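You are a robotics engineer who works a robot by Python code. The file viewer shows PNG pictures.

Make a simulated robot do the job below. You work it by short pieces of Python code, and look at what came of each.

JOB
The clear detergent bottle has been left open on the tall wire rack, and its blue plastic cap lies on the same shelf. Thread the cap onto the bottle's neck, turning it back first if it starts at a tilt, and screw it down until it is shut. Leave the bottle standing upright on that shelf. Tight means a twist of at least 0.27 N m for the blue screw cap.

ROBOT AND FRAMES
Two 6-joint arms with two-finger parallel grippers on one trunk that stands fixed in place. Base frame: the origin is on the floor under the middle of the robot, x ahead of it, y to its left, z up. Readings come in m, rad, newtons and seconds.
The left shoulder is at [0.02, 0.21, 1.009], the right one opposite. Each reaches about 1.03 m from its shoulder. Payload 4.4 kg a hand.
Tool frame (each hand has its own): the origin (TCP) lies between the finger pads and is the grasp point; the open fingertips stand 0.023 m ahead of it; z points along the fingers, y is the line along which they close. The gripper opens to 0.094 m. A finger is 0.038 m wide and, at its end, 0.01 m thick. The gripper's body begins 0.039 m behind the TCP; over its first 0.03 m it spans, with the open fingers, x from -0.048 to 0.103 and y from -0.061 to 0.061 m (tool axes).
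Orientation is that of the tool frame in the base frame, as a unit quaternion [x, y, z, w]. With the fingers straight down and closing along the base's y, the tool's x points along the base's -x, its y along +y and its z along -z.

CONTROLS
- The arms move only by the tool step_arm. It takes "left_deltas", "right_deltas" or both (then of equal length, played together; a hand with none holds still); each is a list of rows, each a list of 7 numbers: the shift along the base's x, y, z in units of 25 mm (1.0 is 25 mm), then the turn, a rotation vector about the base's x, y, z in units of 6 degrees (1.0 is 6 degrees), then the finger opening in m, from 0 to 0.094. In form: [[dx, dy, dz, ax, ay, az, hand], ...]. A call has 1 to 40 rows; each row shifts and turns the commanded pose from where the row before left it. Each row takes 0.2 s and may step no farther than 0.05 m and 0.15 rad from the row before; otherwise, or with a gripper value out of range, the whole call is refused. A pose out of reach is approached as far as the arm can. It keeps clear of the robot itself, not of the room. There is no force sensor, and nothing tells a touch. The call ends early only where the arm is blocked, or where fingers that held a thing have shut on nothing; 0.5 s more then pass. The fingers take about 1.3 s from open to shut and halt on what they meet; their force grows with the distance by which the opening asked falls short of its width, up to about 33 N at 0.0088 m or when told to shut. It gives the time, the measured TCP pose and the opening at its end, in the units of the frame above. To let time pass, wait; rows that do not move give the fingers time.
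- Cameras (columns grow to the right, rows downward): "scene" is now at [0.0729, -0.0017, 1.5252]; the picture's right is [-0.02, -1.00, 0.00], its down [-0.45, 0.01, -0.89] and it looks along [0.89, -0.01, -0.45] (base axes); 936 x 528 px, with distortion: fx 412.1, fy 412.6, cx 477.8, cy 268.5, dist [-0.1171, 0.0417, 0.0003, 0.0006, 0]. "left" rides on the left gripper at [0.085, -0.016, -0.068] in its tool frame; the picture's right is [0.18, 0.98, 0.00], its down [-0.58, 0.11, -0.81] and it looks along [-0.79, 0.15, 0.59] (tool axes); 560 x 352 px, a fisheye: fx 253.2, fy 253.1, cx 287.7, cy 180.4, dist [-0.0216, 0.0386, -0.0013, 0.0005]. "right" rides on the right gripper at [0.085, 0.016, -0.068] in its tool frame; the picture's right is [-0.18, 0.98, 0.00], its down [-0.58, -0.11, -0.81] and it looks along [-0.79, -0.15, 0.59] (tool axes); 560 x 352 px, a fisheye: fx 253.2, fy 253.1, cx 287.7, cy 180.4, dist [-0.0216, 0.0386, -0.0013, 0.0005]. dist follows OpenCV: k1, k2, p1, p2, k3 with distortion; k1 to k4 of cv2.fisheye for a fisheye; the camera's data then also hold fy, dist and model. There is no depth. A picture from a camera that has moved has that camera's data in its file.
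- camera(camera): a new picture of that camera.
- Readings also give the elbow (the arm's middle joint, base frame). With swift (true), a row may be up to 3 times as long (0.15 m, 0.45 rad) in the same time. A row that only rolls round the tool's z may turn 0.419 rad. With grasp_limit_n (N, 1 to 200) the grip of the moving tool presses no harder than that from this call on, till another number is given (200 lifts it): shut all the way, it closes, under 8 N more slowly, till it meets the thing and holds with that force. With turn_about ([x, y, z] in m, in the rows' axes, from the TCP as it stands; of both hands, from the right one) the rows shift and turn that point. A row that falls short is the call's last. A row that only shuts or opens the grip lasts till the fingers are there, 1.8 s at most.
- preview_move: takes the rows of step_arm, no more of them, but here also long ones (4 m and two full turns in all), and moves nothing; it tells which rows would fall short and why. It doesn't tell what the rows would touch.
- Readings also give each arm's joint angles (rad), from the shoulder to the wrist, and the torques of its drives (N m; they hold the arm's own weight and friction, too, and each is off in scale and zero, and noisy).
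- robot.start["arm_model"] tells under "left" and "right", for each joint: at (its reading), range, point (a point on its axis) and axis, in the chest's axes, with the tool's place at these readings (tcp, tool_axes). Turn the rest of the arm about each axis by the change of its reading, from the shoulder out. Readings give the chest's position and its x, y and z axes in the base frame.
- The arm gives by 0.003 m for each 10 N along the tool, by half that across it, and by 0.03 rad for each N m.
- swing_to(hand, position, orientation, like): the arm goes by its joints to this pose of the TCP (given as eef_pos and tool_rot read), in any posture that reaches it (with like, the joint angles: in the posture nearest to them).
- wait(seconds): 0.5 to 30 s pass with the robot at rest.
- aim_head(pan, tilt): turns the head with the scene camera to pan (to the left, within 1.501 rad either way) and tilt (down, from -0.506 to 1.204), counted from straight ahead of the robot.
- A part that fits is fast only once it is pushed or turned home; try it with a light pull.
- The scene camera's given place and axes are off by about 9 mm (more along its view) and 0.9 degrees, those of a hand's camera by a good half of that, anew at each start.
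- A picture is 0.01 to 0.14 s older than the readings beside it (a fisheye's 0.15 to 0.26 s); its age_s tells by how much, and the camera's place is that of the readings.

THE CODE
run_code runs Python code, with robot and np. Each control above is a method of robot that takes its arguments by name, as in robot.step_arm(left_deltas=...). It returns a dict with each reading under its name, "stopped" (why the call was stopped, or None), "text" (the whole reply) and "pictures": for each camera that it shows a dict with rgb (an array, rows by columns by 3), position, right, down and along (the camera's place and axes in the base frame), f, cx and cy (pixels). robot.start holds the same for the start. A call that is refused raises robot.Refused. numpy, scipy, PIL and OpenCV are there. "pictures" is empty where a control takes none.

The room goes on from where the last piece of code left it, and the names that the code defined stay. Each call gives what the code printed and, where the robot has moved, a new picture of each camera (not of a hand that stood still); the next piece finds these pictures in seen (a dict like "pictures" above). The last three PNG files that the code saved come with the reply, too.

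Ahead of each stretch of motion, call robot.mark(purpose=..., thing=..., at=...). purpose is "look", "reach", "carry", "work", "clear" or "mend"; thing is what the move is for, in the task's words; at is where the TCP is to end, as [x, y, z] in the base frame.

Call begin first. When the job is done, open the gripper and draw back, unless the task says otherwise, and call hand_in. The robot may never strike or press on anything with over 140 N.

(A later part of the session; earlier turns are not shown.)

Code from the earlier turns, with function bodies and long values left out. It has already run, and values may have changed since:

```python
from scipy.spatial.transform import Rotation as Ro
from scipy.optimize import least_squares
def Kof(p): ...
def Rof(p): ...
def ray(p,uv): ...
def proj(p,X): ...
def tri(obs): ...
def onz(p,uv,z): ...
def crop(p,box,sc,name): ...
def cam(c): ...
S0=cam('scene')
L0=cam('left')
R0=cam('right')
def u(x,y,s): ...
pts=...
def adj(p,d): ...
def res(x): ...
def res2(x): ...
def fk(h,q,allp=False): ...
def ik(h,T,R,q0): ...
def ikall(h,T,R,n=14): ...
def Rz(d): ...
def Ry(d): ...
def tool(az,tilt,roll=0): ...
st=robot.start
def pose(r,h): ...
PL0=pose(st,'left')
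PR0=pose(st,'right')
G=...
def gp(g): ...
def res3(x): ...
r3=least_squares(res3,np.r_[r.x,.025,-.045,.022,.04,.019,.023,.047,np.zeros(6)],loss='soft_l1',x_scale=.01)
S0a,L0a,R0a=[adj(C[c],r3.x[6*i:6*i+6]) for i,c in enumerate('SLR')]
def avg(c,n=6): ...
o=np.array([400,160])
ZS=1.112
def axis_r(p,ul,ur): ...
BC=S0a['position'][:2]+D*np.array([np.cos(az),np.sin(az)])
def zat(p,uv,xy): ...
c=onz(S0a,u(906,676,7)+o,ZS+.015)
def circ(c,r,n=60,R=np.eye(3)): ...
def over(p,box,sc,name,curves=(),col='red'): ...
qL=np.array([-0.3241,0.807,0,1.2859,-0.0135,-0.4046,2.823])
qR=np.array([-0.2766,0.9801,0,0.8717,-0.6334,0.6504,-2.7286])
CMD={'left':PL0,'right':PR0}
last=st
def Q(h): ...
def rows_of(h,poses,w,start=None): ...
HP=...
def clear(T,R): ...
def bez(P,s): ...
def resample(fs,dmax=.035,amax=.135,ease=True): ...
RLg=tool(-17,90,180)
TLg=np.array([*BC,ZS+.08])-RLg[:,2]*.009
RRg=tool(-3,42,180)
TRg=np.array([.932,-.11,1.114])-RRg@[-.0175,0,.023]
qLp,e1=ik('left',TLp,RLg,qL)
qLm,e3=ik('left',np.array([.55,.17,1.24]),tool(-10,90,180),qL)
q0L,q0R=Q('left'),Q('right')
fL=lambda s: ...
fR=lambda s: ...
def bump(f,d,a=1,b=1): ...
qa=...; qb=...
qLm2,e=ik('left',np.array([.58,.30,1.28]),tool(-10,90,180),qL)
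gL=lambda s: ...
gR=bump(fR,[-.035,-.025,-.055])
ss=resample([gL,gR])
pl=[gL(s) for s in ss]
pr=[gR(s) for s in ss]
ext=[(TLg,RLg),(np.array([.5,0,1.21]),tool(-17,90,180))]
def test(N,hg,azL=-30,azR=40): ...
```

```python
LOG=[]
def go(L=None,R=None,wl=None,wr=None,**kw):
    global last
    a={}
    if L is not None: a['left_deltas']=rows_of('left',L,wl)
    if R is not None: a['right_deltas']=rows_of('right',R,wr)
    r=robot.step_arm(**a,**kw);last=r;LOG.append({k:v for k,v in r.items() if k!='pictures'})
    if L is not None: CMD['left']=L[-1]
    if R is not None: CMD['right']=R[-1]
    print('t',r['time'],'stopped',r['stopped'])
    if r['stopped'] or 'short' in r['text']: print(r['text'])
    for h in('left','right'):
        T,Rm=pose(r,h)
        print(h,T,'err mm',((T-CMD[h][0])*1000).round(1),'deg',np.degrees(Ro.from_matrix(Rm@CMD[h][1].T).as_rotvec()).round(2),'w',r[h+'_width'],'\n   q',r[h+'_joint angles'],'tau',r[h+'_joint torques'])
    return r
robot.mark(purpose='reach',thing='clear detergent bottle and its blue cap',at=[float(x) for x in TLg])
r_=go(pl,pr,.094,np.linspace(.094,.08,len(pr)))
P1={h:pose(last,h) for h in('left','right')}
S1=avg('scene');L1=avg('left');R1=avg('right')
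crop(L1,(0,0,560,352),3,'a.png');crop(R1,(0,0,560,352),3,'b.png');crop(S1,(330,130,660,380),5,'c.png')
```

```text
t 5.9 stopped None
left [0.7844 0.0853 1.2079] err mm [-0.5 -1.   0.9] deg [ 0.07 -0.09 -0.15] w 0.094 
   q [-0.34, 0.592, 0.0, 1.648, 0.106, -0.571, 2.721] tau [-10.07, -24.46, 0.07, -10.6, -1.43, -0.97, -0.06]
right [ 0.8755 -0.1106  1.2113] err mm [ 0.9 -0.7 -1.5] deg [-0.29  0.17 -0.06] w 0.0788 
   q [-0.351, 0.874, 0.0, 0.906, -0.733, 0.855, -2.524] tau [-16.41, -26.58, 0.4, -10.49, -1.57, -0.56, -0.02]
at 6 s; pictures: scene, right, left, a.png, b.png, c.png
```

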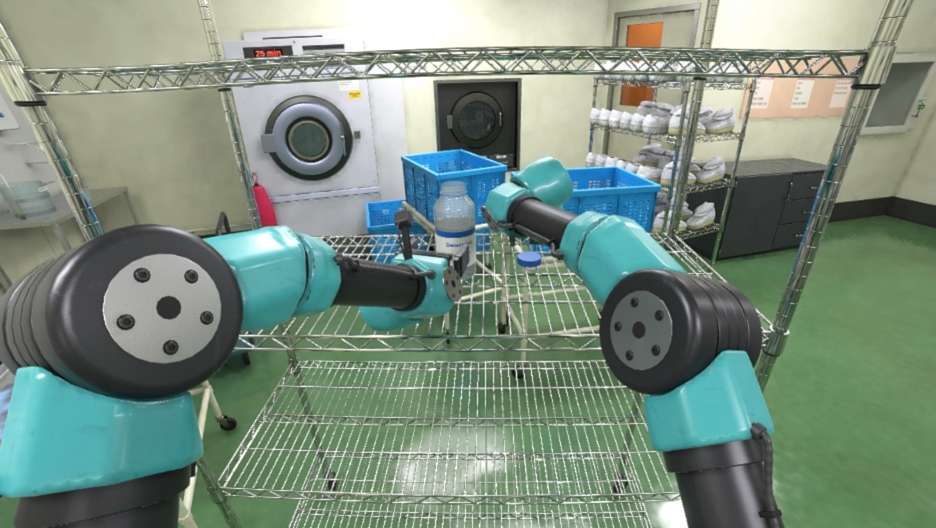

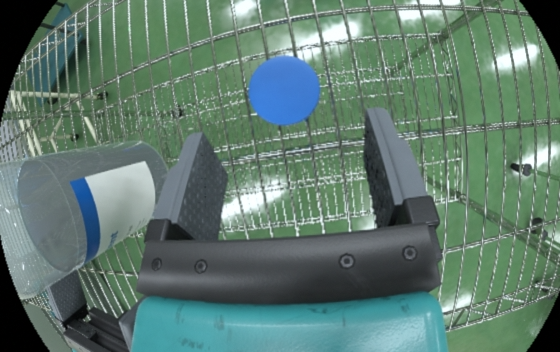

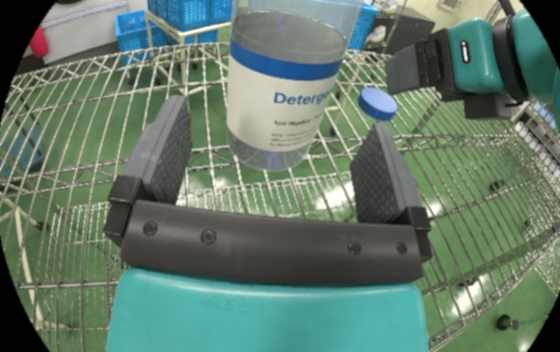

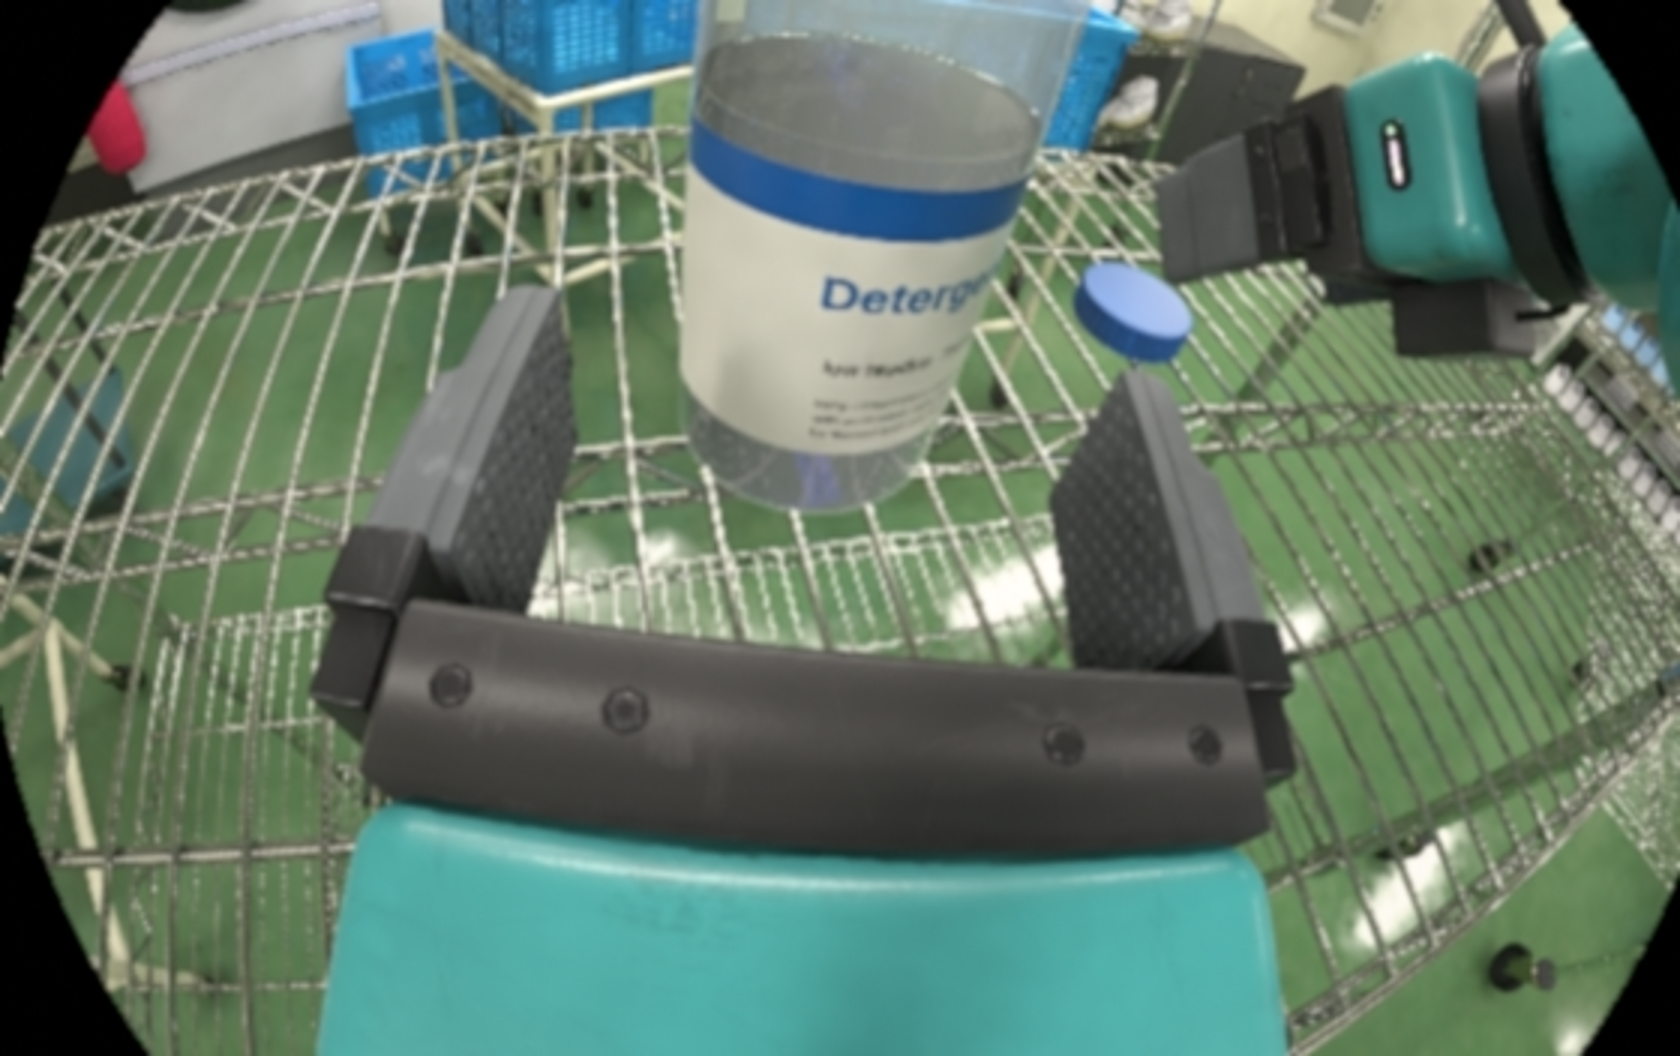

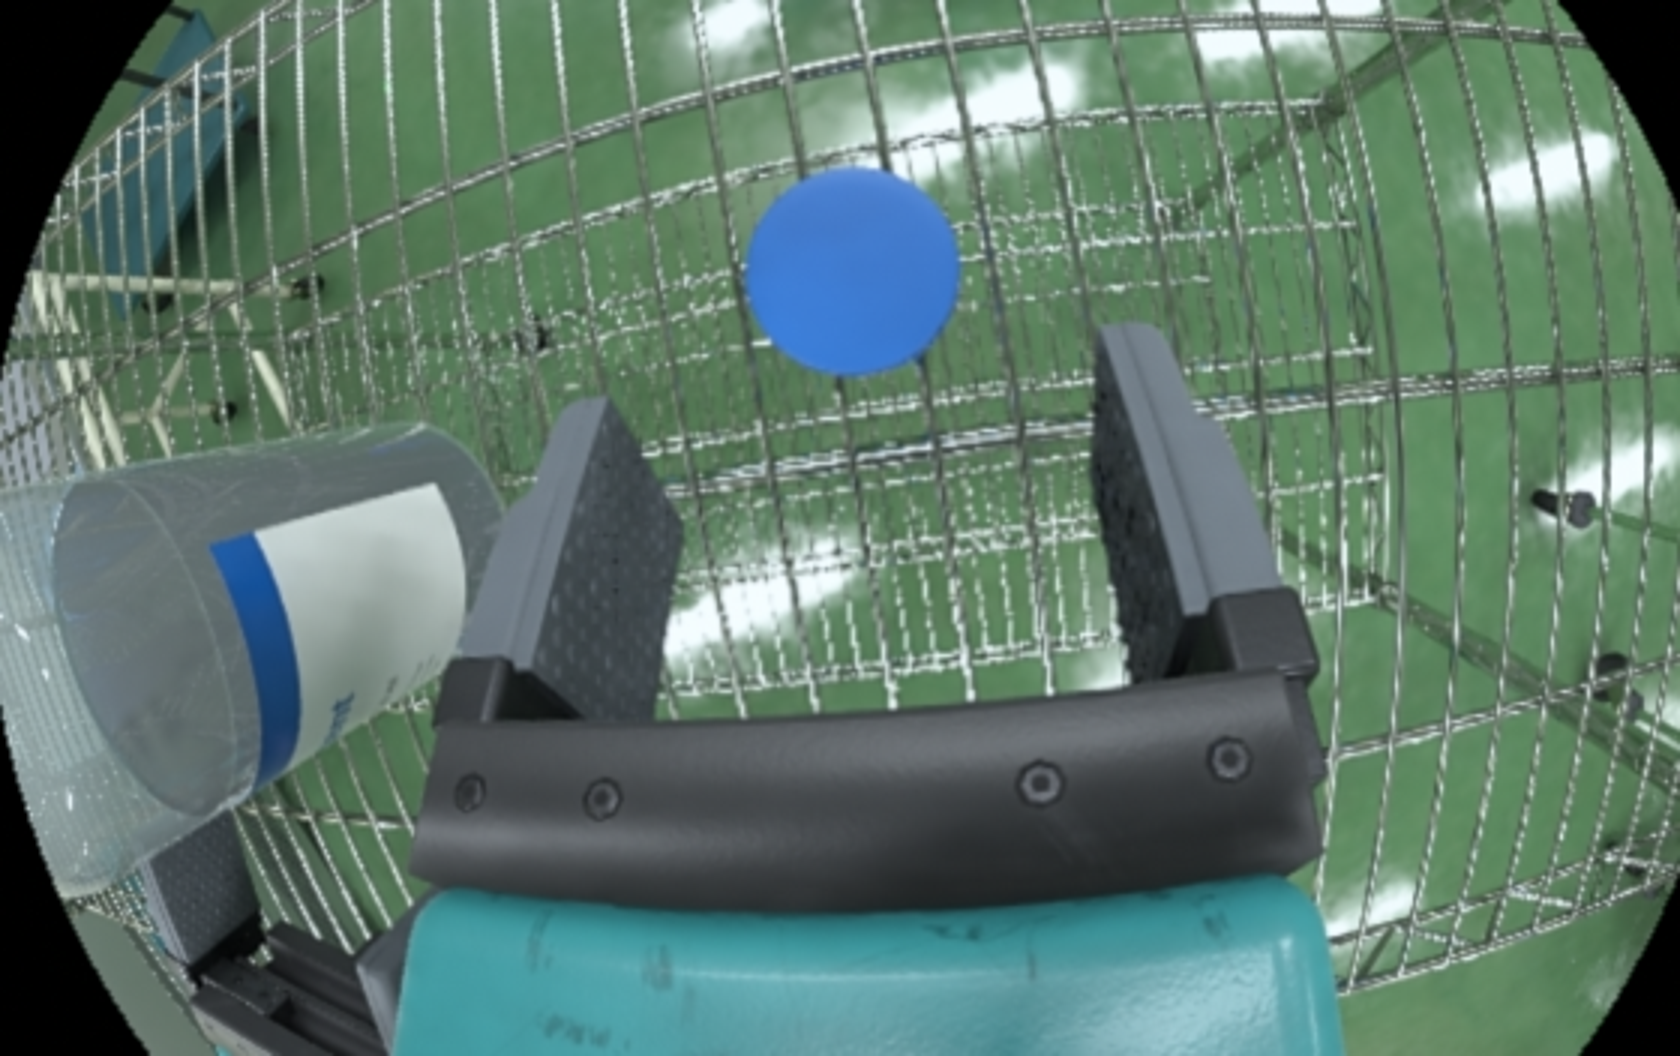

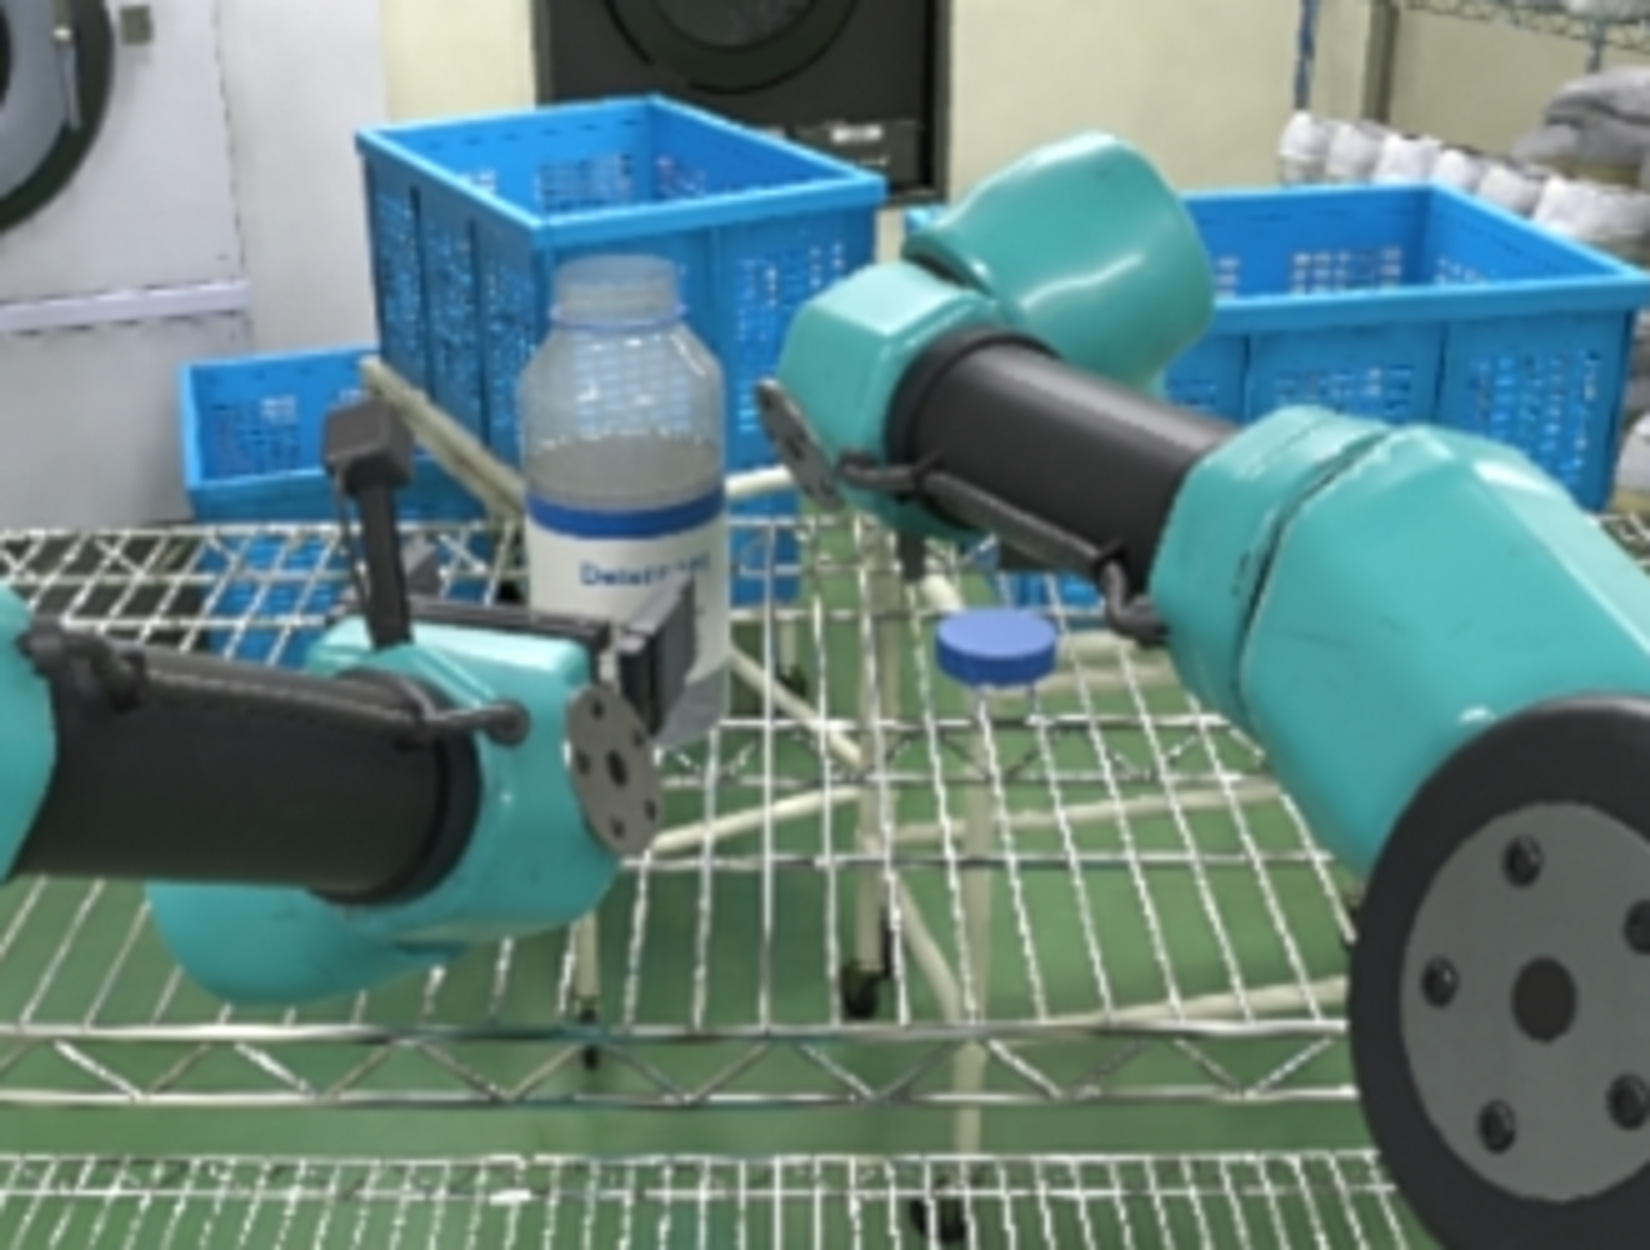

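```python
for p,P in((L0,PL0),(L1,P1['left']),(R0,PR0),(R1,P1['right'])):
    print(P[1].T@(p['position']-P[0]),np.degrees(Ro.from_matrix(P[1].T@Rof(p)).as_rotvec()))
for h in('left','right'):
    T,R=fk(h,Q(h));print(h,T-P1[h][0],np.degrees(Ro.from_matrix(R@P1[h][1].T).as_rotvec()))
def mount(p,P): return P[1].T@(p['position']-P[0]),P[1].T@Rof(p)
def place(p,P,M):
    q=dict(p);q['position']=P[0]+P[1]@M[0];R=P[1]@M[1];q['right'],q['down'],q['along']=R.T;return q
ML=mount(L0a,PL0);MR=mount(R0a,PR0)
L1a=place(L1,P1['left'],ML);R1a=place(R1,P1['right'],MR)
print(S1['position'],S1['along'])
cv=[circ([*BC,z],.0425) for z in(ZS,1.226)]+[circ(c,.0275),circ(c-[0,0,.015],.0275)]
over(L1a,(200,0,440,200),6,'a.png',cv);over(R1a,(0,30,340,300),4.5,'b.png',cv)
print(tri([(S0a,u(906,676,7)+o),(L1a,u(1138,303,3)),(R1a,u(853,271,3))]))
```

```text
[ 0.0868 -0.0166 -0.0704] [-44.6343 -37.1138  73.0477]
[ 0.0872 -0.0161 -0.0692] [-44.6287 -37.07    73.0896]
[ 0.0856  0.0153 -0.0678] [-38.8473 -46.7449  92.4857]
[ 0.0843  0.017  -0.0685] [-38.81   -46.6786  92.3887]
left [-0.0003 -0.0002 -0.0004] [ 0.0084  0.0286 -0.0019]
right [-0.0005 -0.0007  0.0006] [-0.0566 -0.0828 -0.0574]
[ 0.0729 -0.0018  1.5252] [ 0.8906 -0.0149 -0.4546]
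(array([ 0.9299, -0.1093,  1.1307]), [array([-0. , -1.1]), array([-0.6,  1.7]), array([ 0.9, -0.1])])
at 6 s; pictures: a.png, b.png
```

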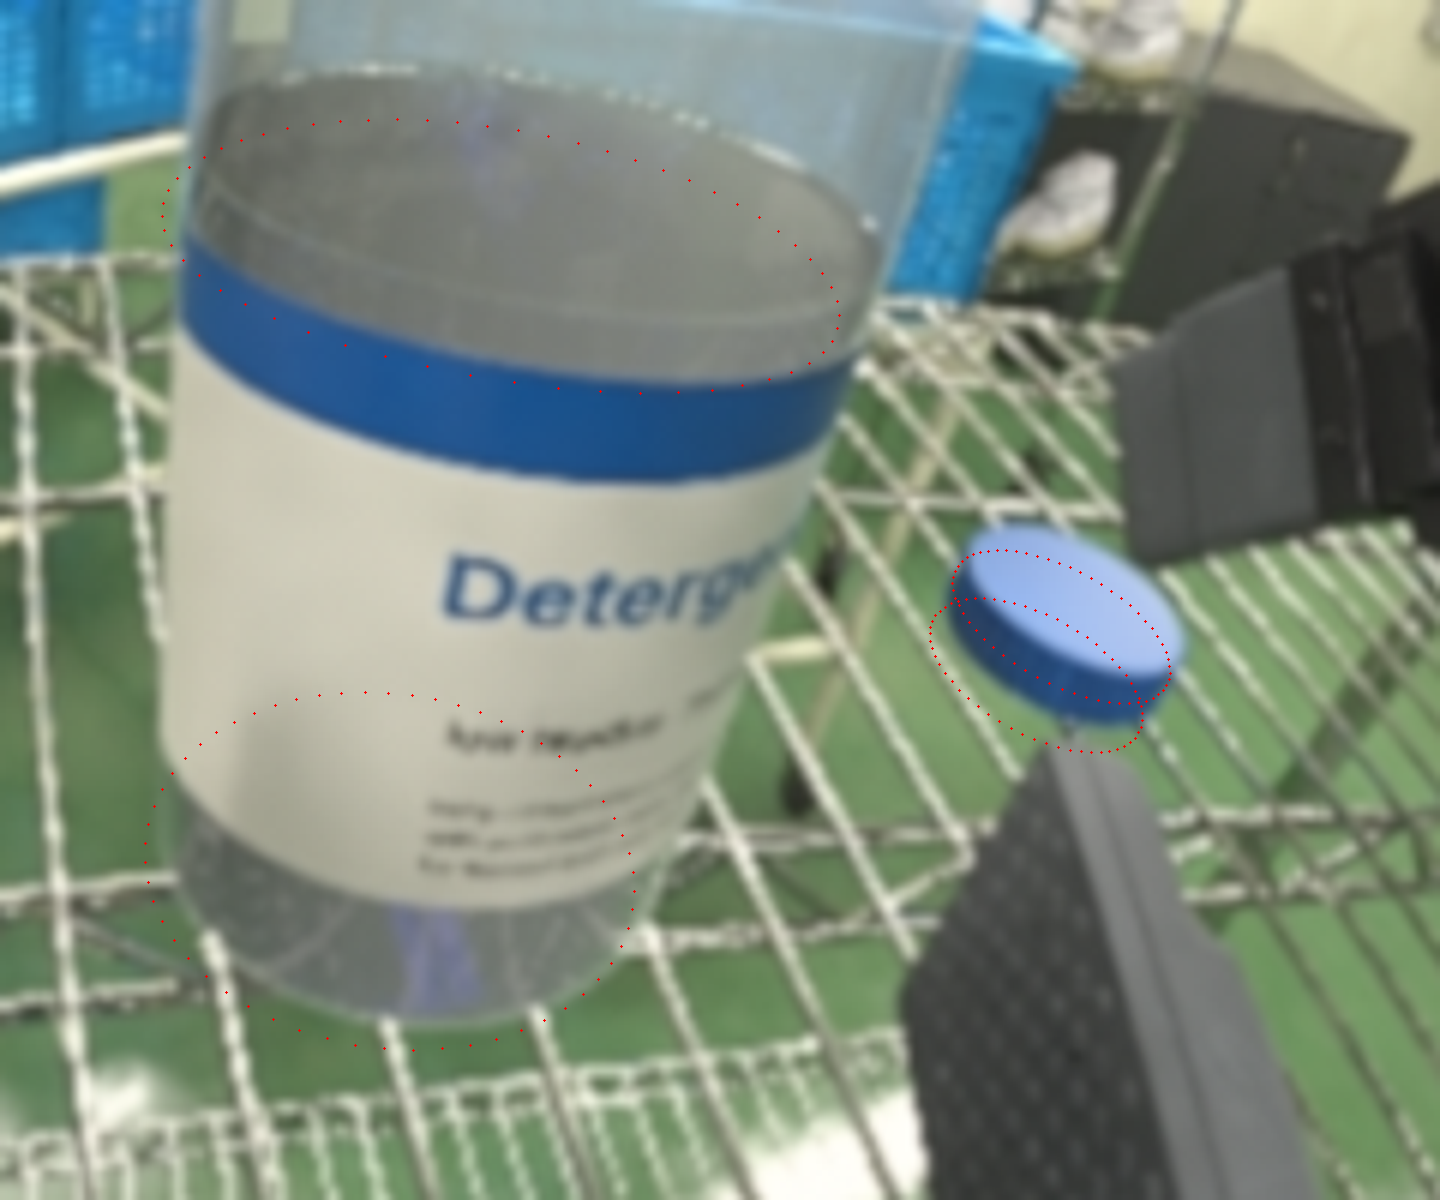

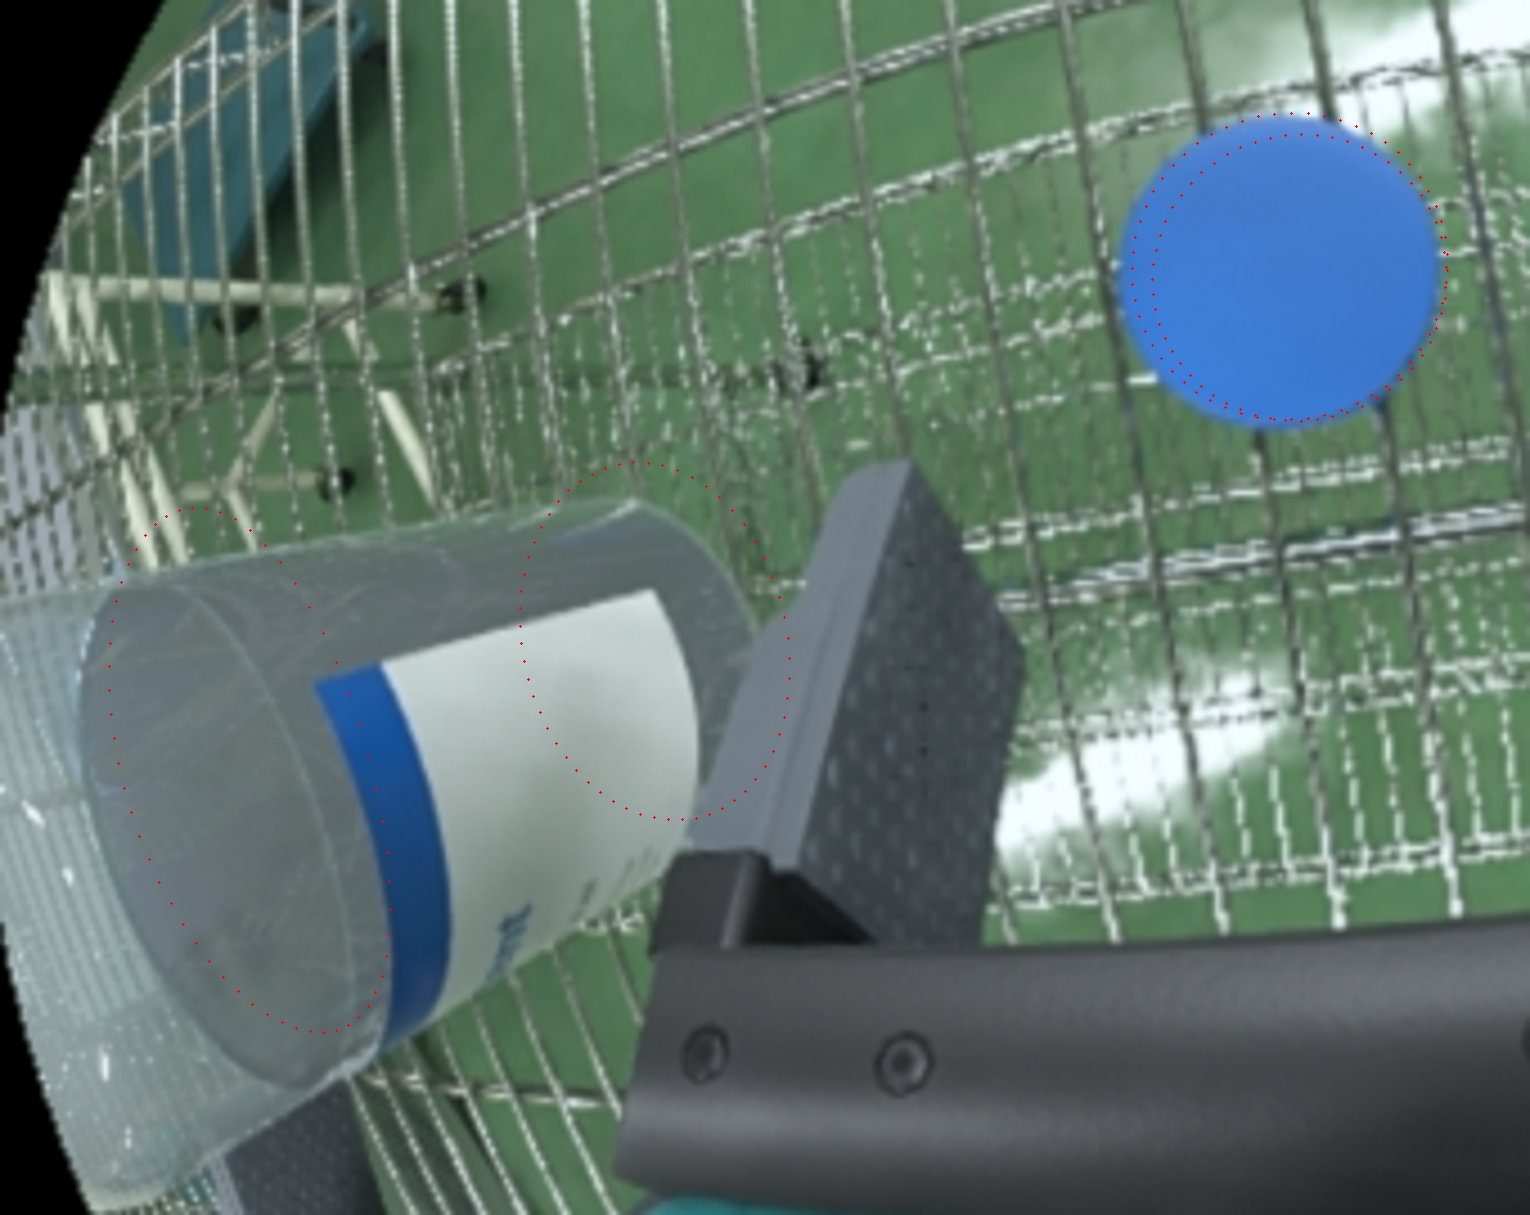

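```python
from scipy.ndimage import map_coordinates,gaussian_filter1d
class BA:
    def __init__(s): s.v={};s.pr={};s.obs={}
    def add(s,k,val,sig=None):
        s.v[k]=np.atleast_1d(np.array(val,float))
        if sig is not None: s.pr[k]=(s.v[k].copy(),np.array(sig,float))
    def solve(s,free=None,obs=None,show=True):
        ks=list(free or s.v);ob=list(obs or s.obs);ix=np.cumsum([0]+[len(s.v[k]) for k in ks])
        def un(x):
            V=dict(s.v);V.update({k:x[a:b] for k,a,b in zip(ks,ix,ix[1:])});V['_c']={};return V
        def f(x):
            V=un(x);return np.concatenate([(V[k]-s.pr[k][0])/s.pr[k][1] for k in ks if k in s.pr]+[np.ravel(s.obs[k](V)) for k in ob])
        r=least_squares(f,np.concatenate([s.v[k] for k in ks]),loss='soft_l1',f_scale=1.5,x_scale=.01,max_nfev=14)
        V=un(r.x);s.v.update({k:V[k] for k in ks})
        sd=np.sqrt(np.diag(np.linalg.pinv(r.jac.T@r.jac)));s.sd={k:sd[a:b] for k,a,b in zip(ks,ix,ix[1:])}
        if show: print('cost',r.cost,{k:round(float(np.sqrt(np.mean(np.ravel(s.obs[k](V))**2))),1) for k in ob})
B=BA();VW={}
def hp(r,h):
    T,R=pose(r,h);T2,_=fk(h,np.array(r[h+'_joint angles']));return (T+T2)/2,R
M0={'left':(np.array([.0865,-.0163,-.0695]),mount(L0,PL0)[1]),'right':(np.array([.085,.016,-.068]),mount(R0,PR0)[1])}
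B.add('S',np.zeros(6),[.006]*3+[.012]*3)
for h in('left','right'): B.add(h,np.zeros(6),[.004]*3+[.007]*3)
HPo={}
def addstate(i,r,S,L,R):
    VW['S%d'%i]=S;VW['L%d'%i]=L;VW['R%d'%i]=R
    for h,n in(('left','L'),('right','R')):
        HPo[n+str(i)]=hp(r,h);B.add('p'+n+str(i),np.zeros(6),[.0005]*3+[.001]*3)
def hand(V,n):
    d=V['p'+n];return HPo[n][0]+d[:3],Ro.from_rotvec(d[3:]).as_matrix()@HPo[n][1]
def view(V,n):
    ch=V.get('_c',{})
    if n in ch: return ch[n]
    if n[0]=='S': q=adj(VW[n],V['S'])
    else:
        h='left' if n[0]=='L' else 'right';d=V[h]
        q=place(VW[n],hand(V,n),(M0[h][0]+d[:3],Ro.from_rotvec(d[3:]).as_matrix()@M0[h][1]))
    ch[n]=q;return q
S0['rgb']=S0a['rgb']
addstate(0,st,S0,L0,R0);addstate(1,last,S1,L1,R1)
B.add('g',[.0247,-.0476,.0215,.0392,.018,.023,.047],[.01,.01,.01,.01,.0015,.0004,.0003])
def gobs(n,hn,ks,uv,sg):
    def f(V):
        T,R=hand(V,hn);return (proj(view(V,n),T+gp(V['g'])[ks]@R.T)-uv)/sg[:,None]
    return f
for c_,h in('SL','SR','LL','RR'):
    g=[x for x in G if x[0]==c_ and x[1]==h]
    B.obs['g'+c_+h]=gobs(c_+'0',h+'0',[x[2] for x in g],np.array([x[3] for x in g]),np.array([x[4] for x in g]))
def addpt(k,d,sg=1.2):
    B.add(k,tri([(view(B.v,n),uv) for n,uv in d.items()])[0])
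    B.obs[k]=lambda V:np.array([(proj(view(V,n),V[k])-uv)/sg for n,uv in d.items()])
B.v['S']=r3.x[:6].copy()
for k in('ringR','ringL','wFR','wFL','lFR','lFL'): addpt(k,{c_+'0':x for c_,x in pts[k].items()})
addpt('w1',{**{c_+'0':x for c_,x in pts['w1'].items()},'L1':u(793,795,6)+[200,0]},.8)
B.obs['rack']=lambda V:np.r_[[V[a][2]-V[b][2] for a,b in(('ringR','ringL'),('wFR','wFL'),('lFR','lFL'))],np.ravel([V[a][:2]-V[b][:2] for a,b in(('ringR','wFR'),('lFR','wFR'),('ringL','wFL'),('lFL','wFL'))])]/.003
def cdist(P,uv):
    i=np.argmin(((((P[:-1]+P[1:])/2)[None]-uv[:,None])**2).sum(2),1);t=P[i+1]-P[i];t/=np.linalg.norm(t,axis=1)[:,None];d=uv-P[i]
    return d[:,0]*t[:,1]-d[:,1]*t[:,0]
def cobs(n,cf,uv,sg):
    uv=np.array(uv);return lambda V:cdist(proj(view(V,n),cf(V)),uv)/sg
def sobs(n,af,uv,sg):
    uv=np.array(uv)
    def f(V):
        p=view(V,n);c,a,r=af(V);d=ray(p,uv);m=np.cross(d,a);m/=np.linalg.norm(m,axis=1)[:,None]
        return (np.abs(m@(c-p['position']))-r)/np.linalg.norm(c-p['position'])*p['f']/sg
    return f
B.add('bot',[.88,.053,1.117,.042]);B.add('lab',[1.135,1.21,1.222]);B.add('cap',[.93,-.109,1.132,.0275]);B.add('rb',[.041],[.002])
cB=lambda i:(lambda V:circ([*V['bot'][:2],V['lab'][i]],V['bot'][3],90))
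cBb=lambda V:circ(V['bot'][:3],V['rb'][0],90)
cT=lambda V:circ(V['cap'][:3],V['cap'][3],90)
cU=lambda V:circ([*V['cap'][:2],V['bot'][2]],V['cap'][3],90)
aB=lambda V:(np.array([*V['bot'][:2],1.18]),np.array([0,0,1.]),V['bot'][3])
def U(l,s,o): return np.array([u(x,y,s)+o for x,y in l])
oL=[200,0];oR=[0,30];oS=[420,170]
B.obs['L1b1']=cobs('L1',cB(1),U([(182,325),(250,385),(350,432),(450,463),(550,480),(650,485),(750,472),(815,447)],6,oL),.7)
B.obs['L1b2']=cobs('L1',cB(2),U([(190,238),(260,285),(350,325),(450,357),(550,375),(700,385),(800,375)],6,oL),.7)
B.obs['L1b0']=cobs('L1',cB(0),U([(172,775),(230,832),(300,875),(380,902),(480,910),(580,898),(650,862)],6,oL),.7)
B.obs['L1bb']=cobs('L1',cBb,U([(200,930),(280,985),(360,1015),(440,1025),(520,1012),(600,970)],6,oL),1)
B.obs['L1s']=sobs('L1',aB,U([(178,350),(167,500),(163,650),(162,740),(815,470),(772,600),(722,730),(680,820)],6,oL),.7)
B.obs['R1b2']=cobs('R1',cB(2),U([(315,684),(352,760),(378,840),(391,920),(388,1000)],4.5,oR),.7)
B.obs['R1b1']=cobs('R1',cB(1),U([(382,663),(418,740),(441,820),(451,900),(444,985)],4.5,oR),.7)
B.obs['R1b0']=cobs('R1',cB(0),U([(653,590),(683,655),(697,720),(698,780)],4.5,oR),.7)
B.obs['R1s']=sobs('R1',aB,U([(250,552),(400,528),(550,505),(430,1022),(520,965),(620,902)],4.5,oR),1)
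B.obs['S0b2']=cobs('S0',cB(2),U([(200,553),(300,560),(400,549)],9,oS),.4)
B.obs['S0b1']=cobs('S0',cB(1),U([(200,598),(300,607),(400,596)],9,oS),.4)
B.obs['S0b0']=cobs('S0',cB(0),U([(220,872),(320,885),(420,872)],9,oS),.4)
B.obs['S0s']=sobs('S0',aB,U([(138,620),(150,800),(503,600),(505,780)],9,oS),.4)
B.obs['capc']=lambda V:np.r_[(proj(view(V,'S0'),V['cap'][:3])-u(984,780,9)-oS)/.3,(proj(view(V,'R0'),V['cap'][:3])-u(1037,563,3))/.5]
B.obs['L1cT']=cobs('L1',cT,U([(965,552),(1010,524),(1100,545),(1165,595),(1186,645),(1140,676),(1070,660),(1000,615)],6,oL),.7)
B.obs['L1cU']=cobs('L1',cU,U([(950,615),(985,665),(1050,710),(1110,727),(1150,712)],6,oL),.7)
B.obs['R1cT']=cobs('R1',cT,U([(1119,280),(1280,114),(1440,265),(1280,430)],4.5,oR),.4)
import time;t0=time.time();B.solve();print(time.time()-t0)
for k in('S','left','right','g','bot','lab','cap','rb','pL1','pR1'): print(k,B.v[k],B.sd[k])
```

```text
cost 524.173555697146 {'gSL': 1.2, 'gSR': 1.4, 'gLL': 3.8, 'gRR': 1.5, 'ringR': 0.7, 'ringL': 1.2, 'wFR': 1.5, 'wFL': 0.6, 'lFR': 0.7, 'lFL': 1.0, 'w1': 31.9, 'rack': 8.4, 'L1b1': 0.9, 'L1b2': 0.8, 'L1b0': 1.2, 'L1bb': 0.5, 'L1s': 1.1, 'R1b2': 0.6, 'R1b1': 0.4, 'R1b0': 1.7, 'R1s': 0.8, 'S0b2': 0.6, 'S0b1': 1.1, 'S0b0': 1.6, 'S0s': 1.5, 'capc': 3.3, 'L1cT': 0.9, 'L1cU': 0.5, 'R1cT': 0.7}
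2.8835952281951904
S [ 0.007   0.0059  0.001   0.0173 -0.0042  0.0117] [0.0011 0.0008 0.0013 0.0013 0.0028 0.0017]
left [ 0.0017  0.005  -0.0038  0.0002 -0.0013 -0.0002] [0.0007 0.0002 0.0009 0.0023 0.0038 0.0028]
right [ 0.0038  0.0019  0.0015  0.0003  0.0008 -0.0005] [0.0007 0.0002 0.0007 0.0023 0.0027 0.0026]
g [ 0.0227 -0.0457  0.0215  0.0392  0.0169  0.0233  0.0468] [0.0006 0.0007 0.0001 0.0001 0.0003 0.0005 0.0003]
bot [0.8832 0.0535 1.1173 0.0414] [0.0011 0.0008 0.0018 0.0003]
lab [1.1419 1.2114 1.2238] [0.0017 0.0015 0.0015]
cap [ 0.9293 -0.1099  1.1309  0.0272] [0.0011 0.0006 0.0017 0.0003]
rb [0.0404] [0.0008]
pL1 [-0.0023  0.0014 -0.0032  0.0002  0.0006  0.    ] [0.0014 0.001  0.0015 0.001  0.0011 0.001 ]
pR1 [ 0.0009 -0.0004 -0.0014 -0.0003 -0.0001 -0.0001] [0.001  0.0006 0.0013 0.001  0.001  0.001 ]
at 6 s; pictures: none, as the robot has not moved
```

```python
addpt('w1',{c_+'0':x for c_,x in pts['w1'].items()},.8)
for i in range(3): B.solve(show=i==2)
for k in('S','left','right','g','bot','lab','cap','rb','pL1','pR1','wFR','wFL','ringR'): print(k,B.v[k],B.sd[k])
V=B.v
def fing(T,R,w):
    o=[]
    for s in(-1,1):
        for y in(w/2,w/2+.01):
            o+=list(np.linspace([-.018,s*y,.023],[.018,s*y,.023],10))
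        for x in(-.018,.018): o+=list(np.linspace([x,s*w/2,.023],[x,s*w/2,-.023],10))
    return T+np.array(o)@R.T
cv=[cB(i)(V) for i in range(3)]+[cBb(V),cT(V),cU(V),fing(*hand(V,'L1'),.094),fing(*hand(V,'R1'),.0788)]
over(view(V,'L1'),(150,0,440,200),5,'a.png',cv);over(view(V,'R1'),(0,30,420,350),4,'b.png',cv);over(view(V,'S1'),(350,170,560,350),7,'c.png',cv)
```

```text
cost 42.187643993834456 {'gSL': 0.4, 'gSR': 0.4, 'gLL': 0.6, 'gRR': 0.4, 'ringR': 0.2, 'ringL': 0.4, 'wFR': 1.2, 'wFL': 0.7, 'lFR': 0.6, 'lFL': 0.5, 'w1': 0.7, 'rack': 0.2, 'L1b1': 0.4, 'L1b2': 0.6, 'L1b0': 0.7, 'L1bb': 0.6, 'L1s': 1.1, 'R1b2': 0.7, 'R1b1': 0.5, 'R1b0': 0.4, 'R1s': 0.4, 'S0b2': 0.6, 'S0b1': 1.1, 'S0b0': 0.2, 'S0s': 1.0, 'capc': 0.9, 'L1cT': 0.6, 'L1cU': 0.6, 'R1cT': 0.4}
S [ 0.0042  0.0061  0.0009  0.0171 -0.012   0.0121] [0.0009 0.0007 0.0009 0.0012 0.0015 0.0014]
left [ 0.0055  0.0051 -0.0043  0.0024 -0.0149  0.0015] [0.0005 0.0002 0.0006 0.0015 0.0026 0.0022]
right [ 0.0069  0.0019 -0.0006  0.0069 -0.0019 -0.0038] [0.0005 0.0002 0.0006 0.0016 0.0022 0.002 ]
g [ 0.0254 -0.0479  0.0216  0.0393  0.0176  0.0229  0.0475] [0.0004 0.0005 0.0001 0.0001 0.0003 0.0004 0.0002]
bot [0.8816 0.0538 1.121  0.0417] [0.0007 0.0005 0.0011 0.0002]
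lab [1.1502 1.218  1.2302] [0.0007 0.0006 0.0006]
cap [ 0.9292 -0.1088  1.1342  0.0274] [0.0006 0.0005 0.001  0.0002]
rb [0.039] [0.0007]
pL1 [-0.0002  0.0001 -0.0002  0.0001  0.0002 -0.    ] [0.0005 0.0005 0.0005 0.001  0.001  0.001 ]
pR1 [ 0.0001 -0.0001  0.0003 -0.     -0.0001 -0.0002] [0.0005 0.0005 0.0005 0.001  0.001  0.001 ]
wFR [ 0.6419 -0.5216  1.1082] [0.0049 0.0051 0.0047]
wFL [0.6681 0.6416 1.1085] [0.0056 0.0064 0.0046]
ringR [ 0.6423 -0.5214  1.51  ] [0.0054 0.0053 0.0013]
at 6 s; pictures: a.png, b.png, c.png
```

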